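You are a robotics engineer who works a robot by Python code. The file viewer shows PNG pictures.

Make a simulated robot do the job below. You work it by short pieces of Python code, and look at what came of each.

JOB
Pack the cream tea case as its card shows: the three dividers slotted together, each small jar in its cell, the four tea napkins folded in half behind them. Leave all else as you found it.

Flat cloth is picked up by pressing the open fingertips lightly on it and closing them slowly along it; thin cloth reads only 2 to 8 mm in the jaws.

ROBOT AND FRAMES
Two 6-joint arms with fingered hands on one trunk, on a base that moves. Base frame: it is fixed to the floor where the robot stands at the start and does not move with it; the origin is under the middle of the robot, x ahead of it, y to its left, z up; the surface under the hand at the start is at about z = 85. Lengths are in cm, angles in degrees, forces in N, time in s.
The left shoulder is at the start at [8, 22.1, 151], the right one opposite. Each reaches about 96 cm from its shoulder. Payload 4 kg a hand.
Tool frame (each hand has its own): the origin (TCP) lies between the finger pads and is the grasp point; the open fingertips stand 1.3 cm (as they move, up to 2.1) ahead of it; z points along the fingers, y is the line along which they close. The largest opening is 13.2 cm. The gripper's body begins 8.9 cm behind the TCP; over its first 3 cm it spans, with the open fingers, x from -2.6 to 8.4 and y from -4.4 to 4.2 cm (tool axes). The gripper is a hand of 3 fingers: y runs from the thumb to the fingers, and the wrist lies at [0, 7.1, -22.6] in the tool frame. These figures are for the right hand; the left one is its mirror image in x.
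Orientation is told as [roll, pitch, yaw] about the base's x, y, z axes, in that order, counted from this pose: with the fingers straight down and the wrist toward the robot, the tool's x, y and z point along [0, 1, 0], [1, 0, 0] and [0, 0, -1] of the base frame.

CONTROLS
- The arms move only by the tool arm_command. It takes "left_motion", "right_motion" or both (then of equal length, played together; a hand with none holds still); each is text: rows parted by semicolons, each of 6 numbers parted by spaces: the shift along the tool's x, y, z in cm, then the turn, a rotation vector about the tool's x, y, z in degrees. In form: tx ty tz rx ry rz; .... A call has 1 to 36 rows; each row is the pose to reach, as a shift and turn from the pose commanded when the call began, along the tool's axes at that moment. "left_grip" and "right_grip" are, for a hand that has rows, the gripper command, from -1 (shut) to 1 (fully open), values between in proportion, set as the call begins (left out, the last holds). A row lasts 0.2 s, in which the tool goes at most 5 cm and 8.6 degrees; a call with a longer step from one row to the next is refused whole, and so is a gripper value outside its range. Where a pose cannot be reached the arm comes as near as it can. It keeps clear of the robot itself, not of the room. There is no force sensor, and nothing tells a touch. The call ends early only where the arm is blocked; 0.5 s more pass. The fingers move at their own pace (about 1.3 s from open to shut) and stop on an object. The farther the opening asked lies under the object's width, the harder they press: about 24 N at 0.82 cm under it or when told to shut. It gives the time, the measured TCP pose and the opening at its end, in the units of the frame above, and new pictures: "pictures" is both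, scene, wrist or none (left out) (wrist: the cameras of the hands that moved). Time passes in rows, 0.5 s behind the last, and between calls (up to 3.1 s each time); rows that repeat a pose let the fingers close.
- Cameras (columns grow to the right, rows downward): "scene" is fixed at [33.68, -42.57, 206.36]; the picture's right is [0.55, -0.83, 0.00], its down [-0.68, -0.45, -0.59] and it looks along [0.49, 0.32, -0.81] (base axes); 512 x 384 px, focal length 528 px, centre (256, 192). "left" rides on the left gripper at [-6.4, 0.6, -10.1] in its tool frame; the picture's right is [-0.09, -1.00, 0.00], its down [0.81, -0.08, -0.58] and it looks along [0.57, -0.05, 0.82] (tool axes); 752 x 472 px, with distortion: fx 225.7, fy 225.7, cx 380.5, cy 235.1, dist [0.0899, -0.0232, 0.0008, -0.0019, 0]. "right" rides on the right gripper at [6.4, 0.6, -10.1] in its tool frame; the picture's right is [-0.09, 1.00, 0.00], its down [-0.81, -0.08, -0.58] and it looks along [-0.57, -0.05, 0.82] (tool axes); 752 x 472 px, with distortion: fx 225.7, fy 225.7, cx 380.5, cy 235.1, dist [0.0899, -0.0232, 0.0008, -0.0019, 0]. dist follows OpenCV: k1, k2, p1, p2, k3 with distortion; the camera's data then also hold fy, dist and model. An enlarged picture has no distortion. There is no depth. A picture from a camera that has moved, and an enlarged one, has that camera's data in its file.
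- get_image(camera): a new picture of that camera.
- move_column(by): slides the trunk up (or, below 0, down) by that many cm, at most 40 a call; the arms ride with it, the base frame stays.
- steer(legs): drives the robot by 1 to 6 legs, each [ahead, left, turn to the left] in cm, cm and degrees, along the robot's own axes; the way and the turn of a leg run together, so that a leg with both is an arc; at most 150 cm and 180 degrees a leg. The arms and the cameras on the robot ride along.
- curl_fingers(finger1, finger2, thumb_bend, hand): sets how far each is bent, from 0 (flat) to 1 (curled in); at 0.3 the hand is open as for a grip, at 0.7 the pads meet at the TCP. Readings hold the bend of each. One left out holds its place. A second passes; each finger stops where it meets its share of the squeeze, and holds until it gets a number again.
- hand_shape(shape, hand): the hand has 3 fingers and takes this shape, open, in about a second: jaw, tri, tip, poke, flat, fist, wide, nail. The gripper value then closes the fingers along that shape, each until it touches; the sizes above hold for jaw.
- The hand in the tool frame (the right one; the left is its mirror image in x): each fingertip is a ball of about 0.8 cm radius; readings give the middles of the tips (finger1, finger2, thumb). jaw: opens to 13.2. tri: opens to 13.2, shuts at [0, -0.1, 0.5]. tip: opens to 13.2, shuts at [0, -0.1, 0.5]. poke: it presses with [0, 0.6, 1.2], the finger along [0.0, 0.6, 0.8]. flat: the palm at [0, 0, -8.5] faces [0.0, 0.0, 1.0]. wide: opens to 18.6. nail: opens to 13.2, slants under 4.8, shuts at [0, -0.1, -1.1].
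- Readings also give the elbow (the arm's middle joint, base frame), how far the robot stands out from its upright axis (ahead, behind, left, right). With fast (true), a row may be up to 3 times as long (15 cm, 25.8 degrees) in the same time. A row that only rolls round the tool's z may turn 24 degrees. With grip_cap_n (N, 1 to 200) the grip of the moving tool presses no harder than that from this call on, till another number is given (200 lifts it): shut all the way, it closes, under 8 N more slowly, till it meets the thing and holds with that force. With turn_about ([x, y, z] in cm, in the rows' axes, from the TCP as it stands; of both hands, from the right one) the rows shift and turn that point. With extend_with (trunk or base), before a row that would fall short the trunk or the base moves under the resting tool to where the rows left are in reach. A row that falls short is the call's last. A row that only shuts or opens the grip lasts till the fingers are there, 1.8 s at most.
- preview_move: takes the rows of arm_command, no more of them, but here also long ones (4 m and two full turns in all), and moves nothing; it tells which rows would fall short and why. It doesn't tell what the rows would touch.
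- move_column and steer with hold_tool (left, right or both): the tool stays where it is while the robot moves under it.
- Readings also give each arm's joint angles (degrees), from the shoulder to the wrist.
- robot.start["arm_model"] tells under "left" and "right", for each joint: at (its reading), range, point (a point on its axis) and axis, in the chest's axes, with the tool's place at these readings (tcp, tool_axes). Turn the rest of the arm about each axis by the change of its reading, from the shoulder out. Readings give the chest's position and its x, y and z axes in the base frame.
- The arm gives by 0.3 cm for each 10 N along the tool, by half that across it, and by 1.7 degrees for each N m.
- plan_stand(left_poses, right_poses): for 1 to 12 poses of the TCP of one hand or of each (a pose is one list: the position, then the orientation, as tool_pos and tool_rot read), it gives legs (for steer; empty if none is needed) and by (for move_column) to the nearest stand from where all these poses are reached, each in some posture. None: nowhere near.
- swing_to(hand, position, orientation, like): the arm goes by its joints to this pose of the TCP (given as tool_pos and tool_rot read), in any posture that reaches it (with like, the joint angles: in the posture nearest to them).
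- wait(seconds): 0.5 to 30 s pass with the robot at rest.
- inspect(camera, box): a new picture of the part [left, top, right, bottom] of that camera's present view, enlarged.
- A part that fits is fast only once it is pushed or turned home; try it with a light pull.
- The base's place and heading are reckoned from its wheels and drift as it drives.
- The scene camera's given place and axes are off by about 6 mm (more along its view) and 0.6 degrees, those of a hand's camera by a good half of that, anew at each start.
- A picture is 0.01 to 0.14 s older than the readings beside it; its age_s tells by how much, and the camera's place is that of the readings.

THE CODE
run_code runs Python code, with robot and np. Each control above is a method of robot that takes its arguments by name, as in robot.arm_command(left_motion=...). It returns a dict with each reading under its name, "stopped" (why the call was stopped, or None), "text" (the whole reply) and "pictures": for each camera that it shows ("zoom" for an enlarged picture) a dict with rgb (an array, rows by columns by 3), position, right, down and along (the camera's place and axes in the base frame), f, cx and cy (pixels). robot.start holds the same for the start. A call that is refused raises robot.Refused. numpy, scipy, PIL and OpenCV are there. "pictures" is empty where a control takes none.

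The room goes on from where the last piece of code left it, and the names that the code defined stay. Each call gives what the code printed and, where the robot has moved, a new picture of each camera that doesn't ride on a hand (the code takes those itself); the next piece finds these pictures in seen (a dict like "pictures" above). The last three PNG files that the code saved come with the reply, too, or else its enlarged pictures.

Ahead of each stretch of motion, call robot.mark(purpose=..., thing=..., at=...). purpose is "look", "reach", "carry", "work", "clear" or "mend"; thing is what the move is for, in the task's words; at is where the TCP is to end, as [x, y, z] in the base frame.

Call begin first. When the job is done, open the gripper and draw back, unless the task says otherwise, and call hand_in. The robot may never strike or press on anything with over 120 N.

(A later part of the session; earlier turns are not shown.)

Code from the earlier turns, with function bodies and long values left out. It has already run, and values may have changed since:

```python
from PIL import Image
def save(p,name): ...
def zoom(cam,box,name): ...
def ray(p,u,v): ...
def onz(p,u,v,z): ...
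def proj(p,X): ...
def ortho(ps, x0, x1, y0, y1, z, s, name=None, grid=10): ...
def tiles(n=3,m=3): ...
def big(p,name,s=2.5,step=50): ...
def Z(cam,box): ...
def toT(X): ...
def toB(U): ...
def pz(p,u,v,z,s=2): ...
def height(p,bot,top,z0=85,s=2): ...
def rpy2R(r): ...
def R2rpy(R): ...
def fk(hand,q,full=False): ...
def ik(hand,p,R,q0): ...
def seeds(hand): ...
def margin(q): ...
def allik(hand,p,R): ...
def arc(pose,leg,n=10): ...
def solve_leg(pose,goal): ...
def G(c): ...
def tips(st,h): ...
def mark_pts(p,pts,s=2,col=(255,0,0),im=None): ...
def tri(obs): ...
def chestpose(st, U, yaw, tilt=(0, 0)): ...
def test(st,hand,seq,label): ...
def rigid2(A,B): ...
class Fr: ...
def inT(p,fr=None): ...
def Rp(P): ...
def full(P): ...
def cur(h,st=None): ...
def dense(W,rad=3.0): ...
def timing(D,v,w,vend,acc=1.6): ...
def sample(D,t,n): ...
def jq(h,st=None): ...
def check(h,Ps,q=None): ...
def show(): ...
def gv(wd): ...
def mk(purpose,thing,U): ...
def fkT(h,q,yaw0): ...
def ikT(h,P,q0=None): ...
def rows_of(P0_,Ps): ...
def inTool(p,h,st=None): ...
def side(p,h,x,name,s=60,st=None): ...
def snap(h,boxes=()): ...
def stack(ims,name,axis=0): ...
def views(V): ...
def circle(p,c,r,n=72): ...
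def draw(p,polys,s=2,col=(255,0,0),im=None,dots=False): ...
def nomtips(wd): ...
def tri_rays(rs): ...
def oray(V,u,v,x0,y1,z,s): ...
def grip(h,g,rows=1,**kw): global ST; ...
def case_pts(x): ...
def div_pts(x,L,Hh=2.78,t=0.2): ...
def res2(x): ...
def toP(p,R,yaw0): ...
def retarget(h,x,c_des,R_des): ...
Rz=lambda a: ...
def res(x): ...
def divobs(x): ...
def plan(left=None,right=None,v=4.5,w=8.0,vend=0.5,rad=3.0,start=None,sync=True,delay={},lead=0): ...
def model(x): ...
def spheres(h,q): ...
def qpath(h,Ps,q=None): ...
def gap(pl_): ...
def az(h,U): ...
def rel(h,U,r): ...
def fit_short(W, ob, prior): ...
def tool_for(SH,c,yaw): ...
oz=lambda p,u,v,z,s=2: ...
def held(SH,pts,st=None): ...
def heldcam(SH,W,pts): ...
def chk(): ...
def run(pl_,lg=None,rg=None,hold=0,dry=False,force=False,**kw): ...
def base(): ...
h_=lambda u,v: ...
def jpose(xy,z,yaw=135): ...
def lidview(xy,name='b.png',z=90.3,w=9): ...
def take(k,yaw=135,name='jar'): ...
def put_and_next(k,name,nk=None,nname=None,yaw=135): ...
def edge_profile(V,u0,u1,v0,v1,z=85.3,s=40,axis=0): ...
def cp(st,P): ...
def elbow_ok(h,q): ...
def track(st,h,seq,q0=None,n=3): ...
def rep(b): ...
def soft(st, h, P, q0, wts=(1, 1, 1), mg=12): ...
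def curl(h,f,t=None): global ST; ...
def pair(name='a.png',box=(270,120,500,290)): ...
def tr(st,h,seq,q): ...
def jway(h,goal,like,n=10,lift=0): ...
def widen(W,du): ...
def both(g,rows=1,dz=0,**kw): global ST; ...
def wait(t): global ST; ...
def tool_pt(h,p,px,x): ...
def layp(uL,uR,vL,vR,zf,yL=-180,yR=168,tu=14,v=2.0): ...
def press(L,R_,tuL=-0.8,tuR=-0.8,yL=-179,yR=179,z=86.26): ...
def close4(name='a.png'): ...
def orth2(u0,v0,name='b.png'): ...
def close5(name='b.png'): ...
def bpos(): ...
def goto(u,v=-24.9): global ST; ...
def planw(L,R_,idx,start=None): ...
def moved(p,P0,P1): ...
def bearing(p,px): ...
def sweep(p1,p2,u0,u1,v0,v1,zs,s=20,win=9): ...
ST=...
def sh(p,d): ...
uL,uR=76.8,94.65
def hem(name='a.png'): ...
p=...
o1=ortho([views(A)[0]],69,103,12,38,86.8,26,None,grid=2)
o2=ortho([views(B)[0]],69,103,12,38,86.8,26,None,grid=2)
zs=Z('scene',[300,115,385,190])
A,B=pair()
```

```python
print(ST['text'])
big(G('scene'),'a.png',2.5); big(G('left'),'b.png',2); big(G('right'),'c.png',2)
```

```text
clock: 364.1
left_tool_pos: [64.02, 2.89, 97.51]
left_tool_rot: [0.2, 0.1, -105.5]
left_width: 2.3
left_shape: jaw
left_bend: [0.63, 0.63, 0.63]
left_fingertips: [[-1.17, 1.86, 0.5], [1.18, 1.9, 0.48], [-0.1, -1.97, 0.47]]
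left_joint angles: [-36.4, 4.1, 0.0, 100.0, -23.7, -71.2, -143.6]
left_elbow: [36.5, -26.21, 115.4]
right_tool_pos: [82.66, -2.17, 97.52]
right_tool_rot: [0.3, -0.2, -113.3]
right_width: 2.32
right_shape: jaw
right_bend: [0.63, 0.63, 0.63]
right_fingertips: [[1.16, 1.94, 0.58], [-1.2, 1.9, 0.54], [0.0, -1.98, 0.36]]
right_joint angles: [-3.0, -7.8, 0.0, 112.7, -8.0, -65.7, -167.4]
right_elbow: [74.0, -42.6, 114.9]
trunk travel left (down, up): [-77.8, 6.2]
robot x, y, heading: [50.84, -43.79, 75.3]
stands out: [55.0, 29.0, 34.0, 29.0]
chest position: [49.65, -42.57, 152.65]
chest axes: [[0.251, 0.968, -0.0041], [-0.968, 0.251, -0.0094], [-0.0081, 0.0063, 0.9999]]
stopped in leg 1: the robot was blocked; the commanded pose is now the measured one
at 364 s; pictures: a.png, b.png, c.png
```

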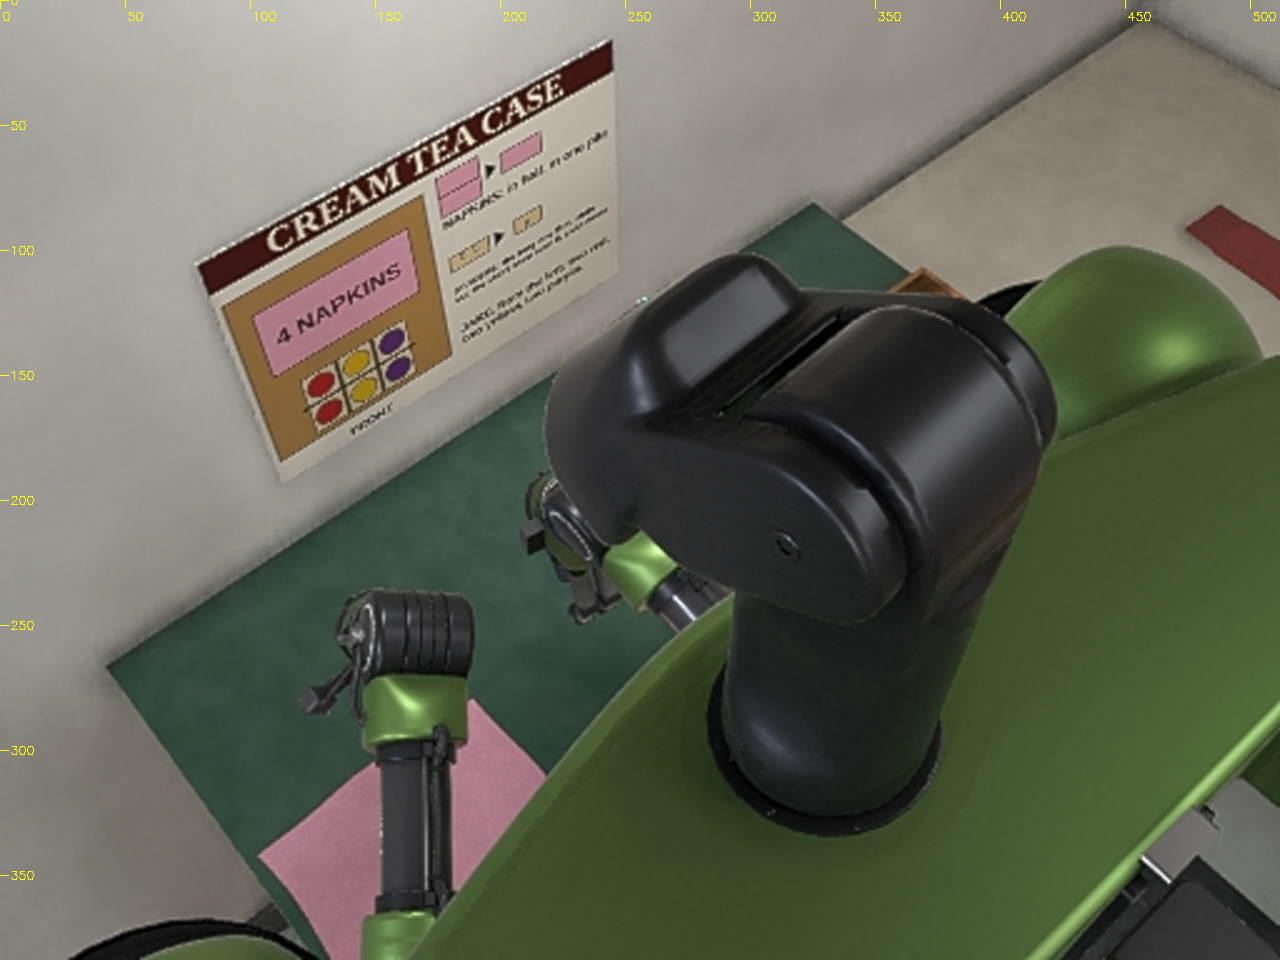

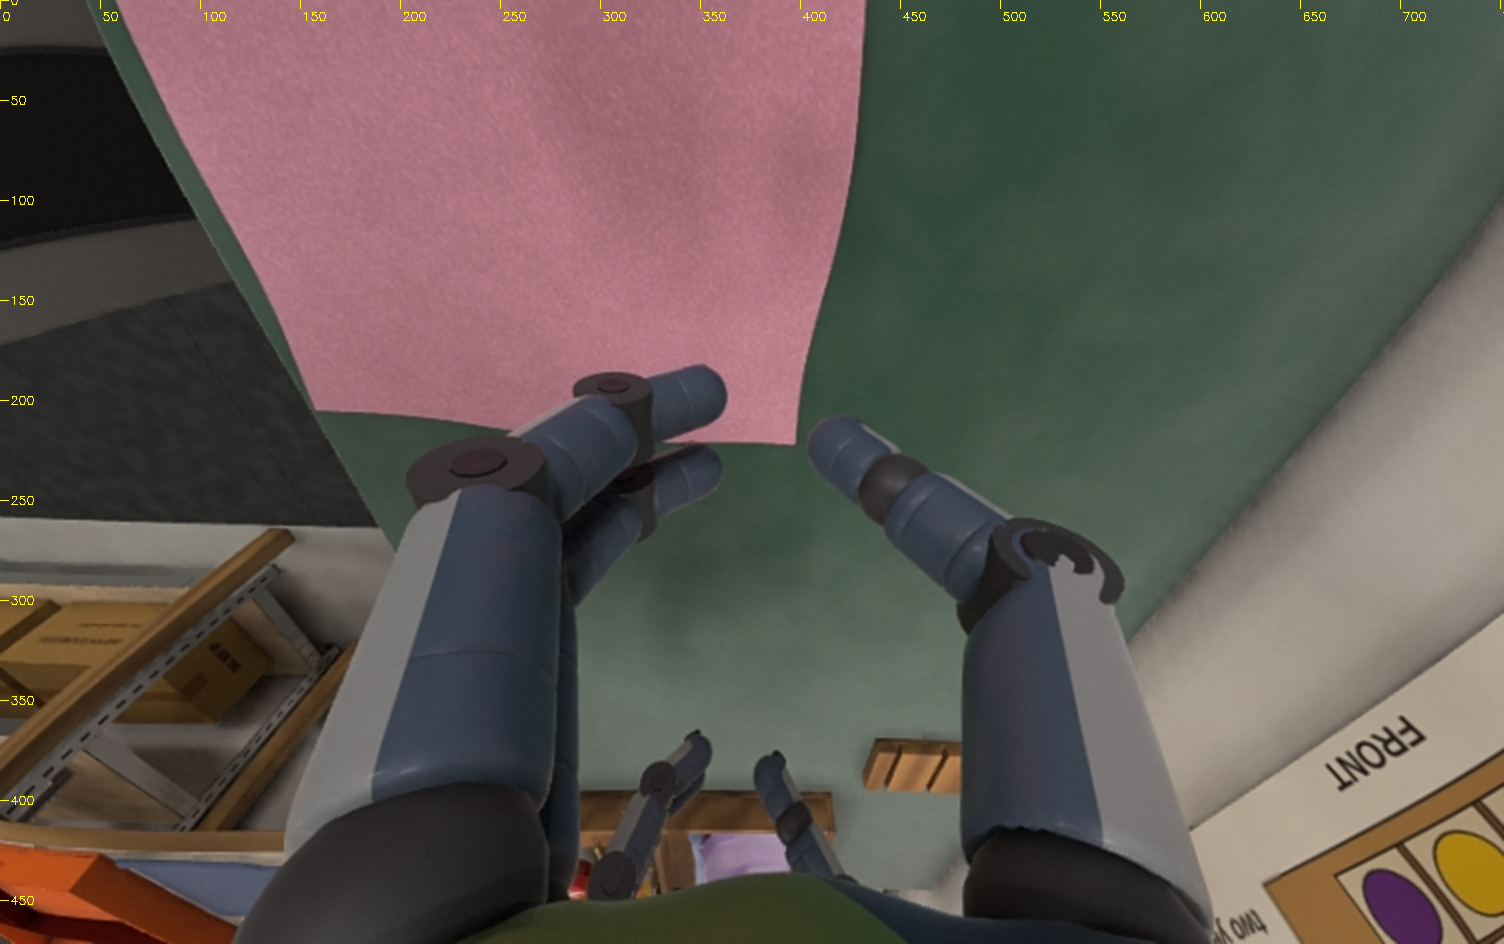

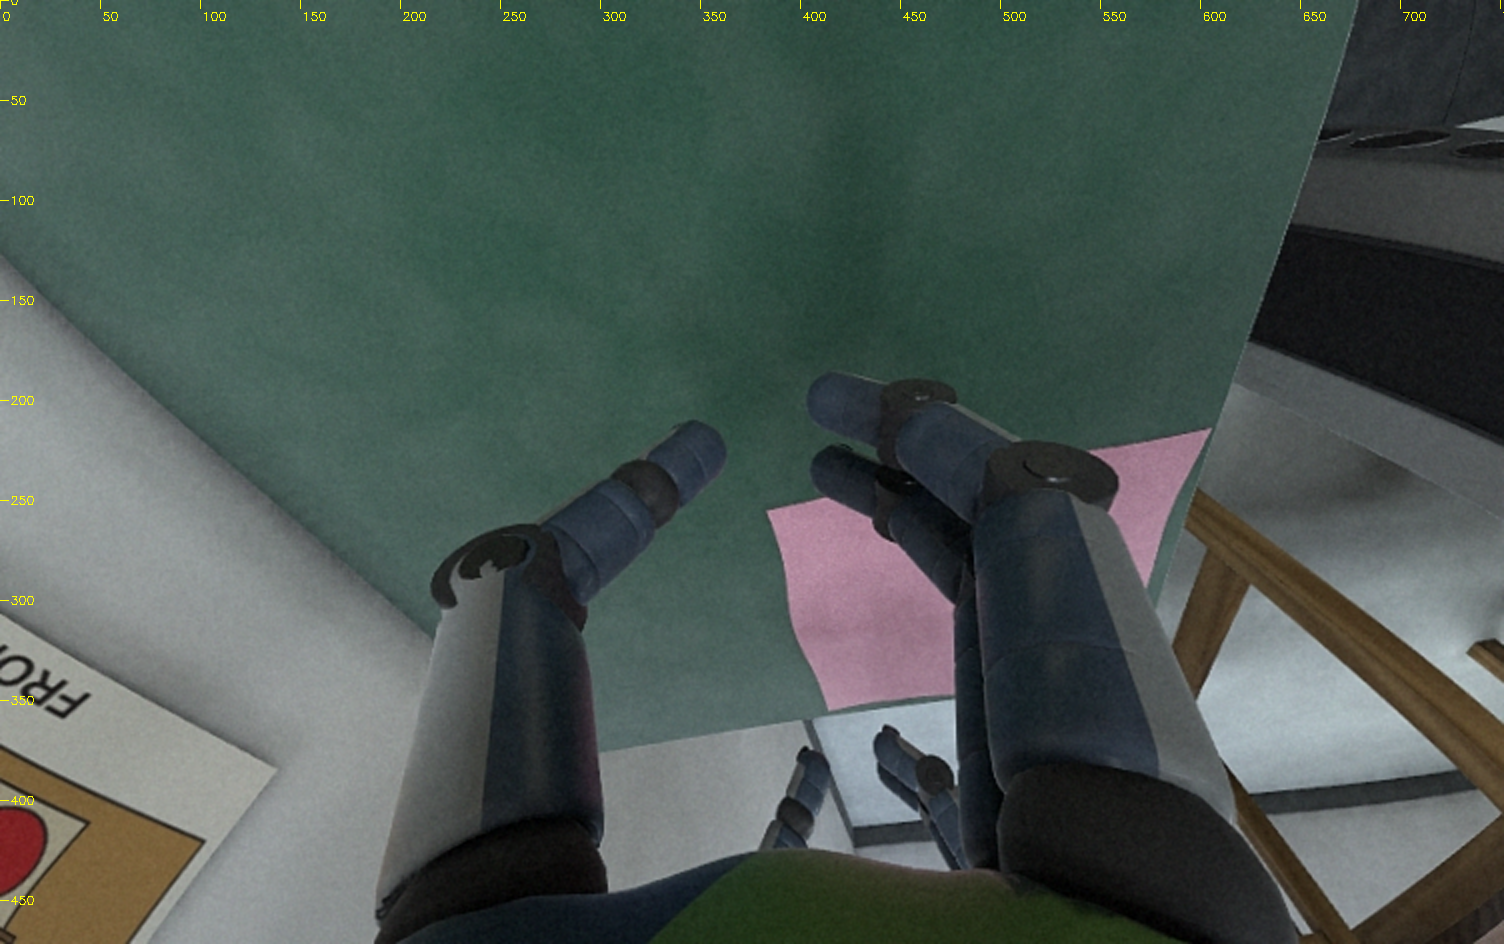

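```python
p=plan(left=[[3.0,14.2,93.5,-177,-2,0],[1.9,12.85,89.3,-177,-2,0]],right=[[22.8,13.6,93.5,178,-2,0],[21.7,12.2,89.3,179,-2,0]],v=4,rad=4)
print(gap(p)); run(p,dry=True)
print(check('left',[full([1.9,12,86.3,-177,-2,0])]),check('right',[full([21.7,11.3,86.3,179,-2,0])]))
run(p,lg=gv(2.7),rg=gv(2.7))
A,B=pair(); orth2(-7,-2); print(ST['left_fingertips'],ST['right_fingertips'],ST['left_elbow'],ST['right_elbow'])
```

```text
[7.4 7.5 7.7 7.9 8.1 8.2 8.3 8.3]
left 8 {'margin': np.float64(21.4), 'err': np.float64(0.0), 'jump': 5, 'q': array([ -22.,  -19.,  109.,  -19.,  -56., -150.])}
right 8 {'margin': np.float64(6.0), 'err': np.float64(0.0), 'jump': 7, 'q': array([ -34.,  -16.,  106.,  -24.,  -60., -139.])}
every row is in reach
left fingertips at the last pose, as now bent (base frame): [[45.6, -5.0, 88.9], [47.9, -5.5, 88.9], [47.5, -1.5, 88.8]]
right fingertips at the last pose, as now bent (base frame): [[66.8, -11.2, 88.8], [64.5, -10.6, 88.9], [66.7, -7.1, 88.8]]
{'margin': np.float64(25.2), 'err': np.float64(0.0), 'jump': 24, 'q': array([ -23.,  -20.,  104.,  -20.,  -52., -147.])} {'margin': np.float64(37.2), 'err': np.float64(0.0), 'jump': 33, 'q': array([ -35.,  -16.,  102.,  -26.,  -56., -135.])}
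t 367.2 stopped None | L [   2.13   12.8    89.3  -176.8    -1.8    -0.  ] 2.74 | R [ 21.98  12.16  89.3  178.9   -2.     0.04] 2.69
[[-1.22, 2.17, 0.52], [1.22, 2.12, 0.54], [0.02, -2.22, 0.41]] [[1.15, 2.11, 0.49], [-1.18, 2.04, 0.61], [0.0, -2.25, 0.38]] [26.0, -37.5, 116.0] [76.6, -48.0, 115.5]
at 367 s; pictures: scene, a.png, b.png
```

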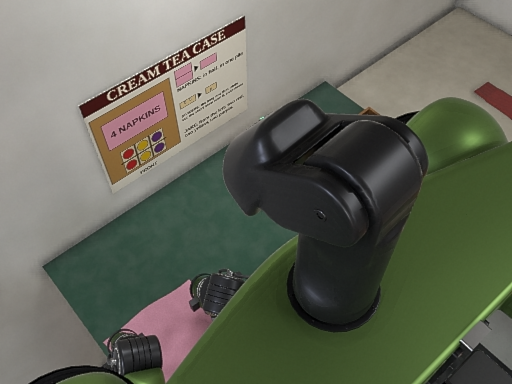

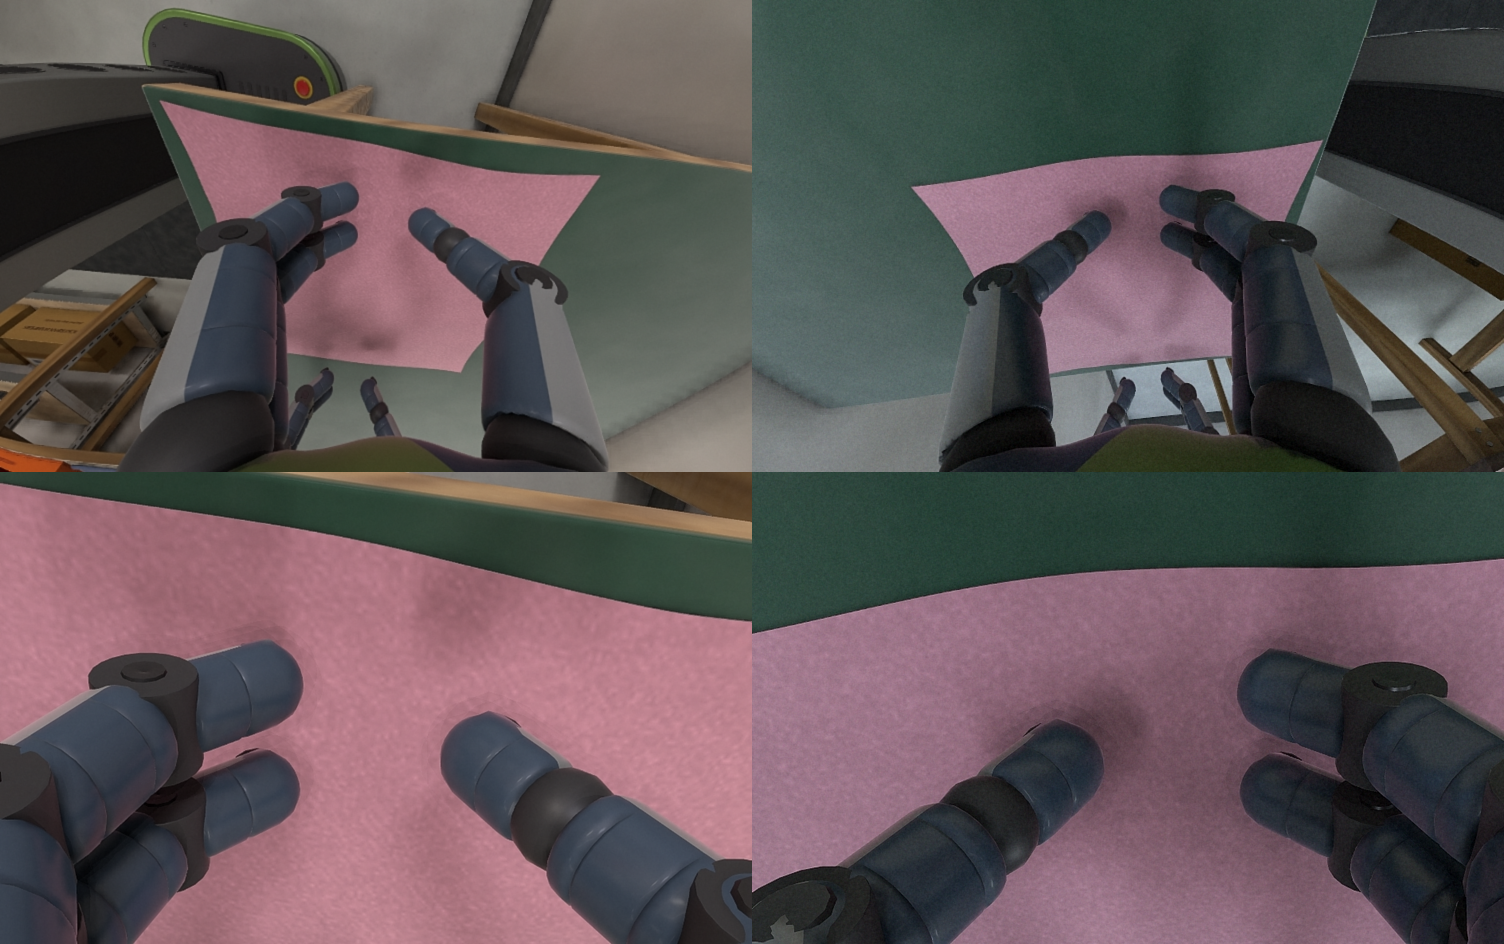

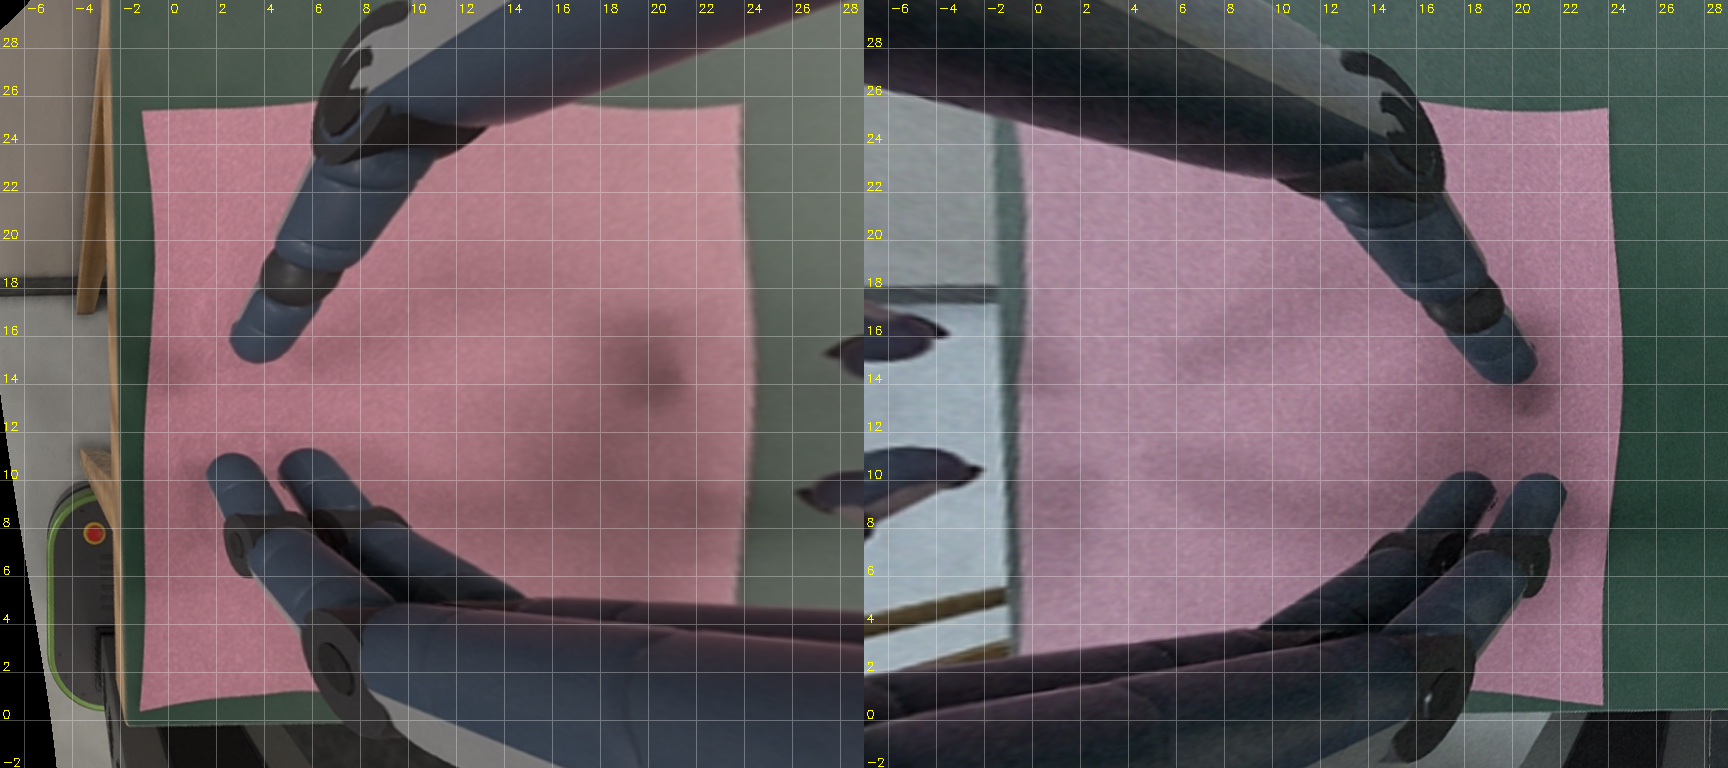

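```python
z=Z('left',[270,40,400,130]); big(z,'a.png',2); zz=inT(z); print(zz['position'])
ortho([zz],-20,20,-20,15,0,25,'b.png',grid=5)
```

```text
[-4.37 12.08 99.35]
at 367 s; pictures: a.png, b.png
```

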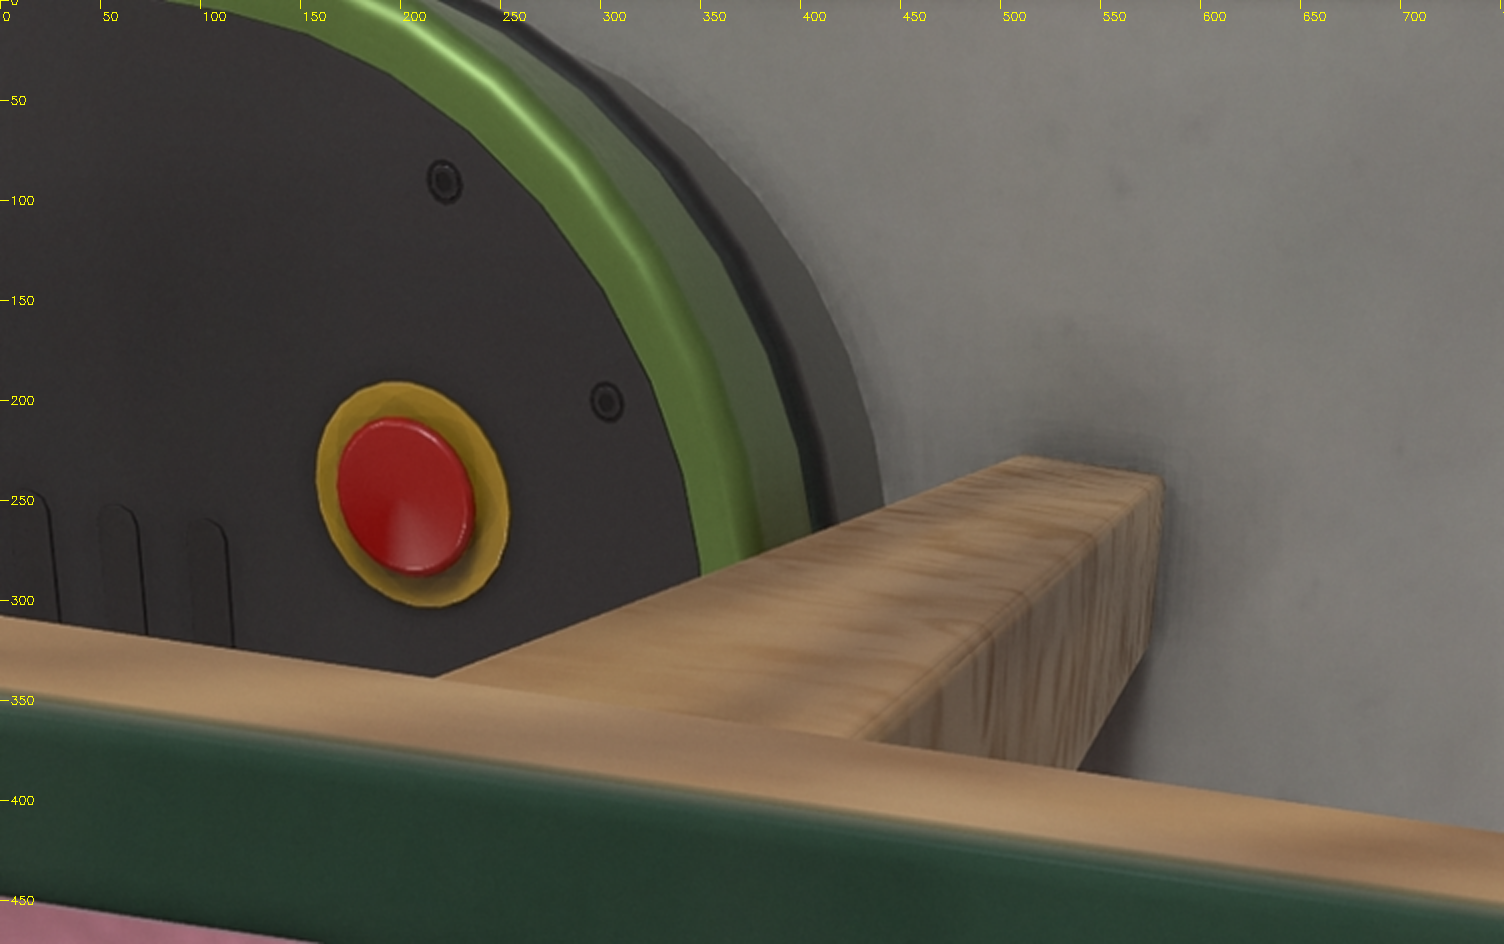

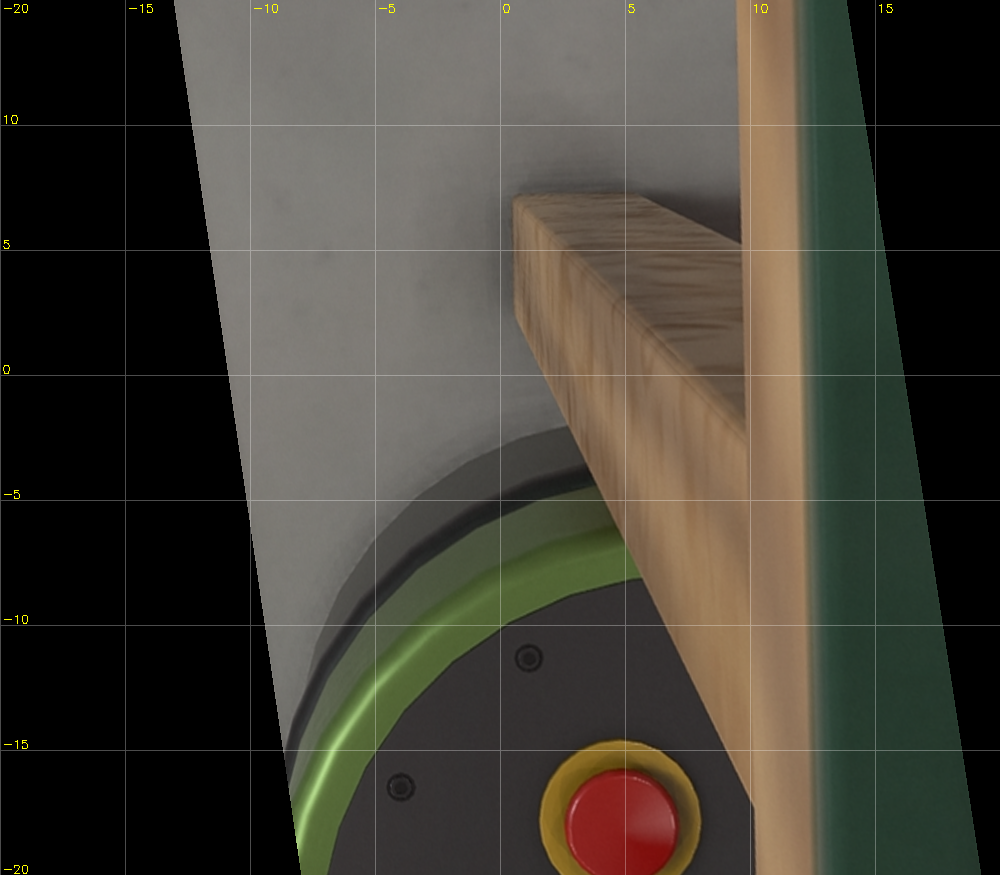

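```python
mk('reach','pink tea napkin',[21.85,11.4,86.3])
L=[[1.85,12.55,87.5,-177,-2.2,0],[1.85,12.55,86.33,-177,-2.2,0],[1.85,12.55,86.32,-177,-2.2,0],[1.85,11.9,86.32,-177,-2.2,0]]
R_=[[21.85,12.05,87.5,179,-2.2,0],[21.85,12.05,86.33,179,-2.2,0],[21.85,12.05,86.32,179,-2.2,0],[21.85,11.4,86.32,179,-2.2,0]]
run(planw(L,R_,[2,5,6,8])); print(ST['left_fingertips'],ST['right_fingertips'])
close4('c.png')
both(gv(1.5),rows=3,grip_cap_n=24)
close4(); orth2(-7,-2)
```

```text
t 369.4 stopped None | L [   1.89   12.16   86.6  -177.2    -1.8     0.01] 2.83 | R [ 21.77  11.66  86.6  178.9   -1.4    0.03] 2.71
[[-1.22, 2.17, 0.52], [1.22, 2.12, 0.54], [0.05, -2.57, 0.46]] [[1.15, 2.11, 0.49], [-1.18, 2.04, 0.61], [0.01, -2.61, 0.48]]
t 371.5 stopped None | L [   1.87   11.85   86.54 -177.2    -2.31    0.09] 1.33 | R [ 21.79  11.29  86.46 178.9   -2.     0.04] 1.56
[[-1.11, 1.43, 0.52], [1.11, 1.52, 0.43], [-0.01, -1.5, 0.35]] [[1.17, 1.56, 0.45], [-1.21, 1.44, 0.48], [0.03, -1.5, 0.27]]
at 371 s; pictures: scene, c.png, a.png, b.png
```

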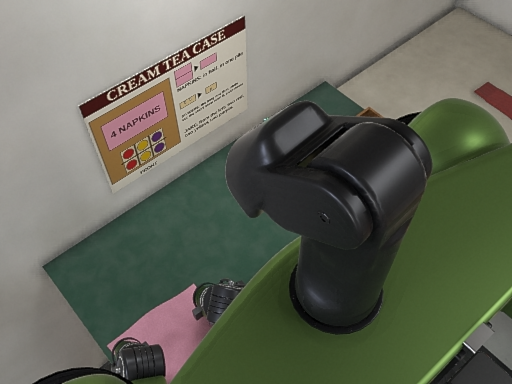

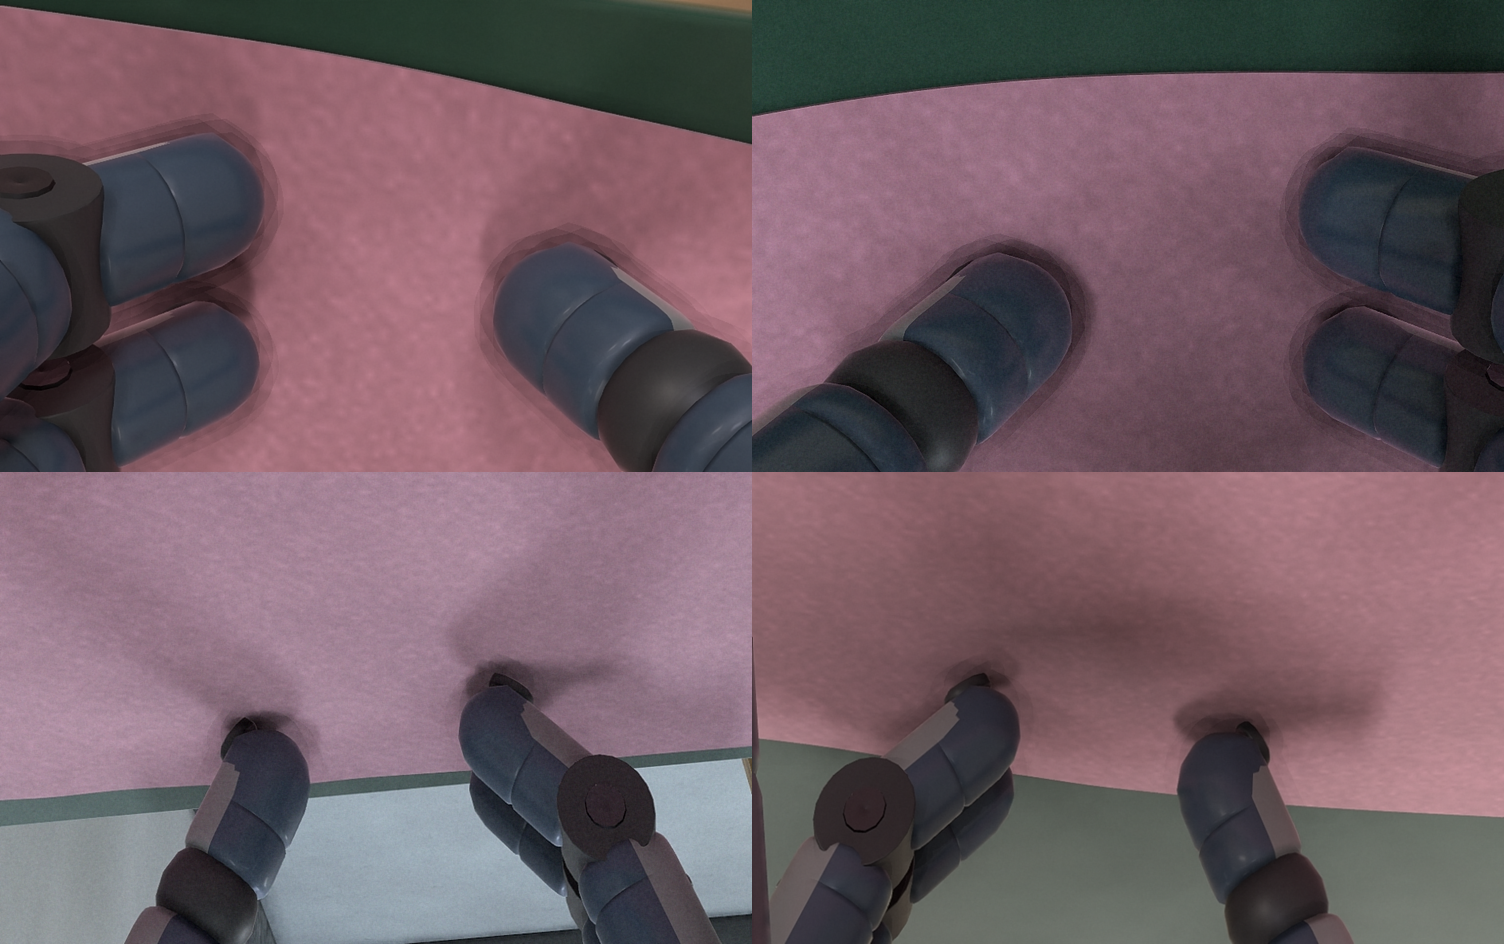

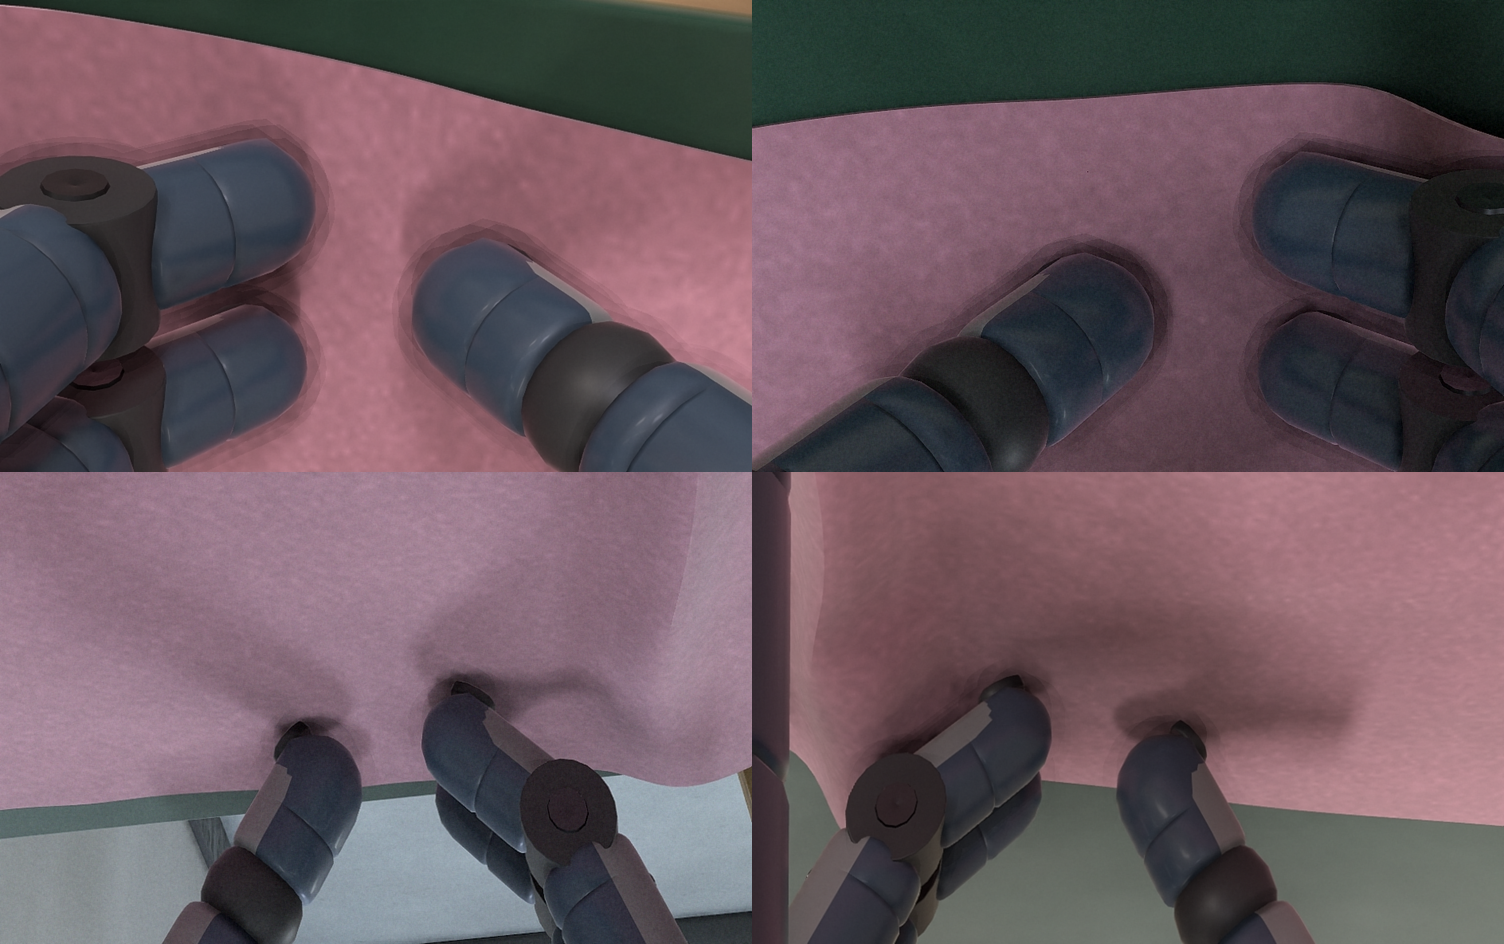

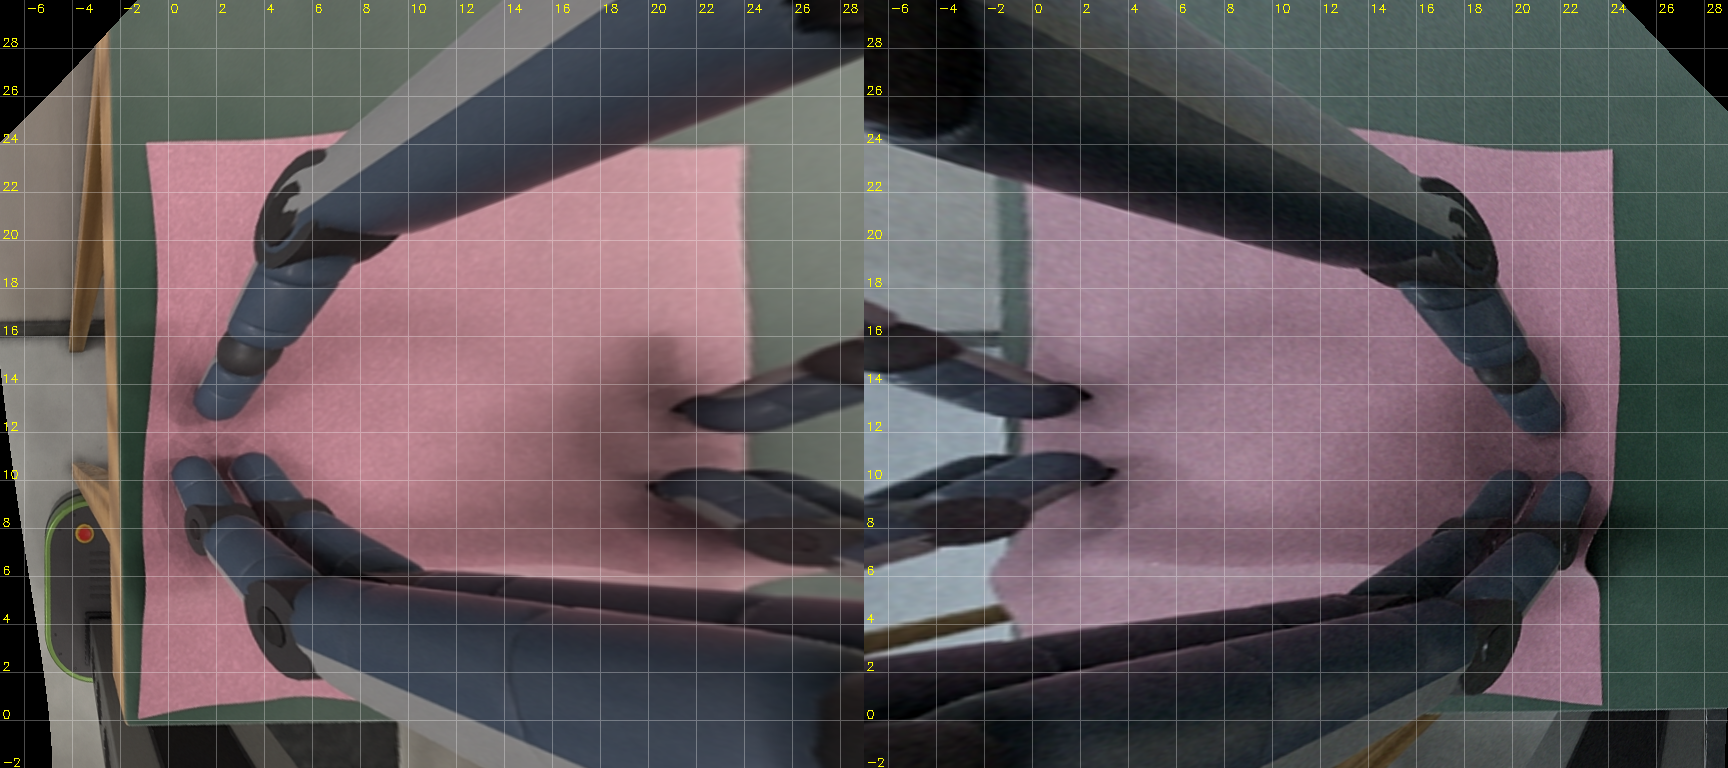

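```python
mk('mend','pink tea napkin',[21.8,11.6,86.3])
m=lambda d:'0 %g 0 0 0 0;0 %g 0 0 0 0;0 %g 0 0 0 0;0 %g 0 0 0 0'%(d/2,d,d,d)
ST=robot.arm_command(left_motion=m(-0.3),right_motion=m(-0.35),left_grip=gv(3.7),right_grip=gv(3.7)); show(); print(ST['left_fingertips'],ST['right_fingertips'])
close4(); orth2(-7,-2)
```

```text
t 372.9 stopped None | L [   1.86   12.29   86.63 -177.3    -1.9     0.01] 3.98 | R [ 21.81  11.76  86.29 179.    -2.     0.03] 2.35
[[-1.18, 2.59, 0.49], [1.19, 2.59, 0.53], [-0.06, -3.25, 0.55]] [[1.26, 1.32, 0.18], [-1.15, 1.15, 0.24], [-0.09, -1.37, 0.05]]
at 373 s; pictures: scene, a.png, b.png
```

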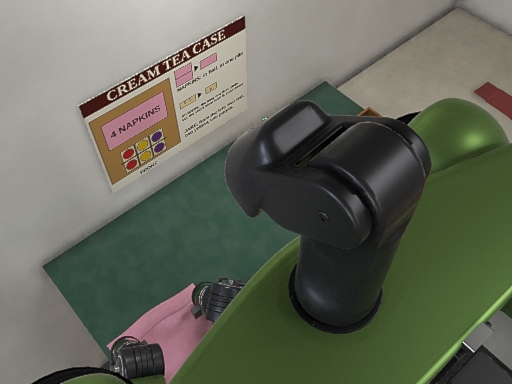

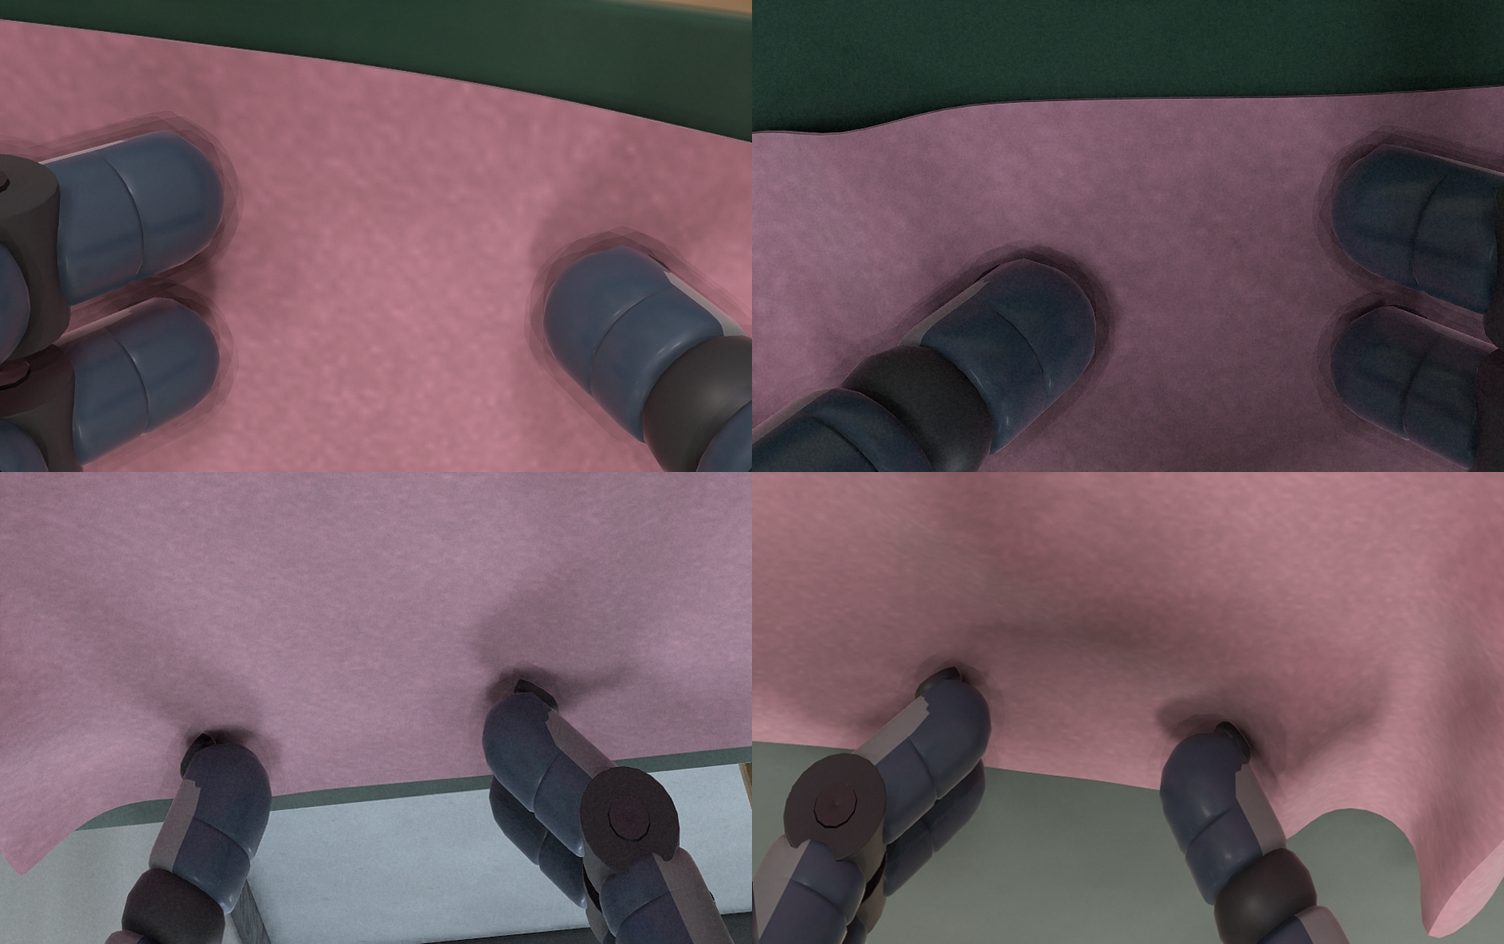

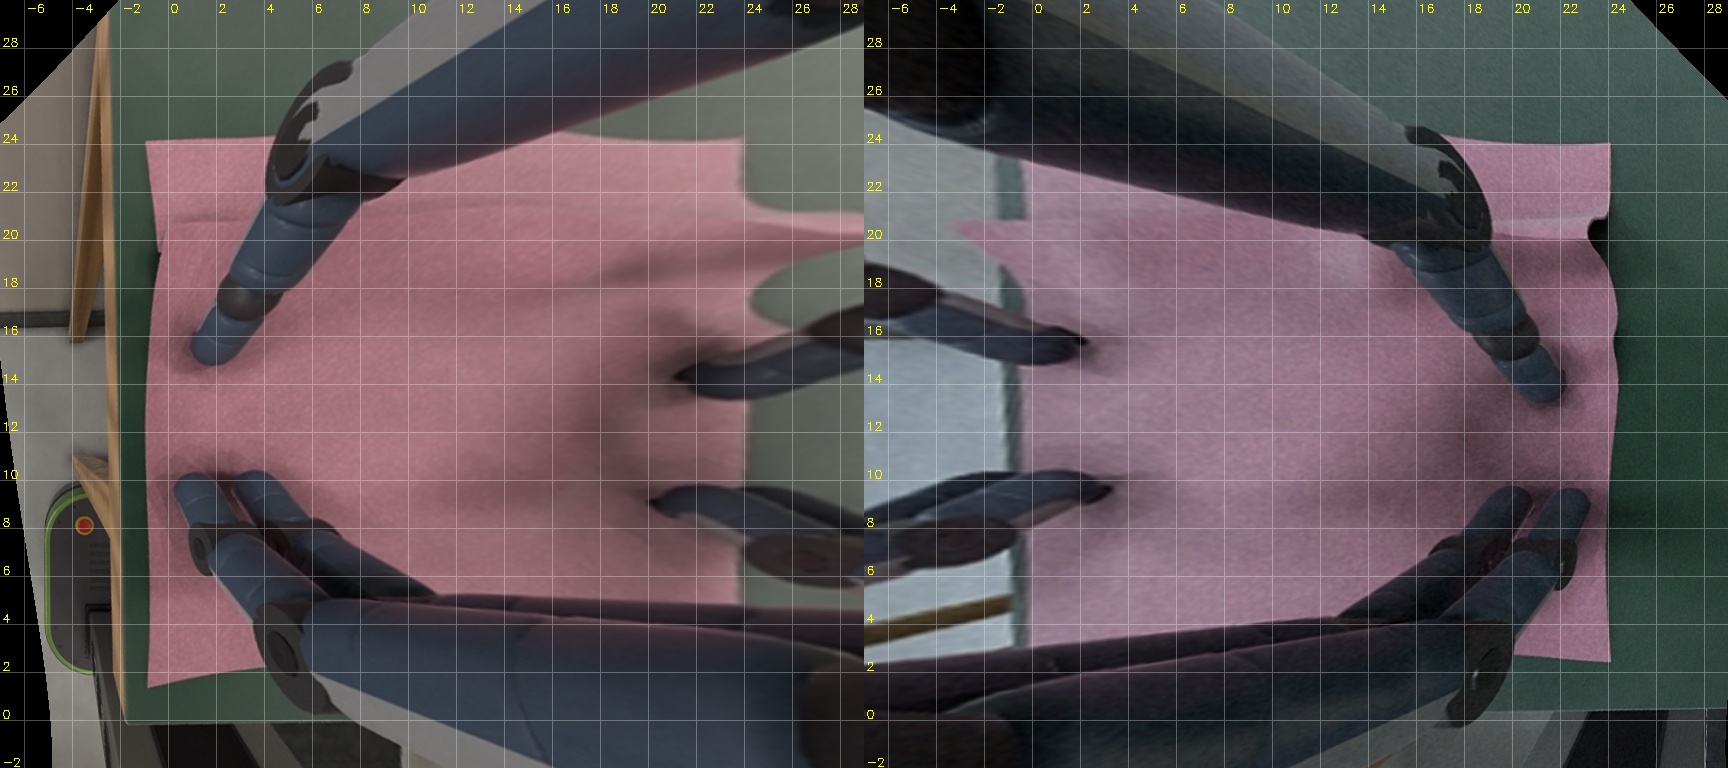

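```python
show(); print(ST['left_fingertips'],ST['right_fingertips']); print(ST['text'][:1500])
close4('a.png'); orth2(-7,-2,'b.png'); Image.fromarray(np.hstack([G('left')['rgb'],G('right')['rgb']])).save('c.png')
```

```text
t 372.9 stopped None | L [   1.86   12.29   86.63 -177.3    -1.9     0.01] 3.98 | R [ 21.81  11.76  86.29 179.    -2.     0.03] 2.35
[[-1.18, 2.59, 0.49], [1.19, 2.59, 0.53], [-0.06, -3.25, 0.55]] [[1.26, 1.32, 0.18], [-1.15, 1.15, 0.24], [-0.09, -1.37, 0.05]]
clock: 372.9
left_tool_pos: [46.72, -3.83, 86.63]
left_tool_rot: [-0.1, -1.9, -102.0]
left_width: 3.98
left_shape: jaw
left_bend: [0.59, 0.59, 0.57]
left_fingertips: [[-1.18, 2.59, 0.49], [1.19, 2.59, 0.53], [-0.06, -3.25, 0.55]]
left_joint angles: [-22.2, -19.9, 0.0, 105.3, -19.9, -51.7, -147.7]
left_elbow: [26.0, -37.6, 116.0]
right_tool_pos: [65.88, -9.41, 86.29]
right_tool_rot: [0.0, -2.0, -105.7]
right_width: 2.35
right_shape: jaw
right_bend: [0.68, 0.69, 0.64]
right_fingertips: [[1.26, 1.32, 0.18], [-1.15, 1.15, 0.24], [-0.09, -1.37, 0.05]]
right_joint angles: [-34.7, -16.2, 0.0, 101.7, -25.7, -55.7, -134.9]
right_elbow: [76.6, -47.7, 115.5]
left joints allow a turn about the tool's z of: [10.0, -100.0]
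right joints allow a turn about the tool's z of: [90.0, -20.0]
trunk travel left (down, up): [-77.8, 6.2]
robot x, y, heading: [50.83, -43.76, 75.3]
stands out: [44.0, 29.0, 33.0, 32.0]
chest position: [49.82, -42.8, 152.65]
chest axes: [[0.2507, 0.9681, -0.0026], [-0.968, 0.2507, -0.0078], [-0.0069, 0.0045, 1.0]]
at 373 s; pictures: a.png, b.png, c.png
```

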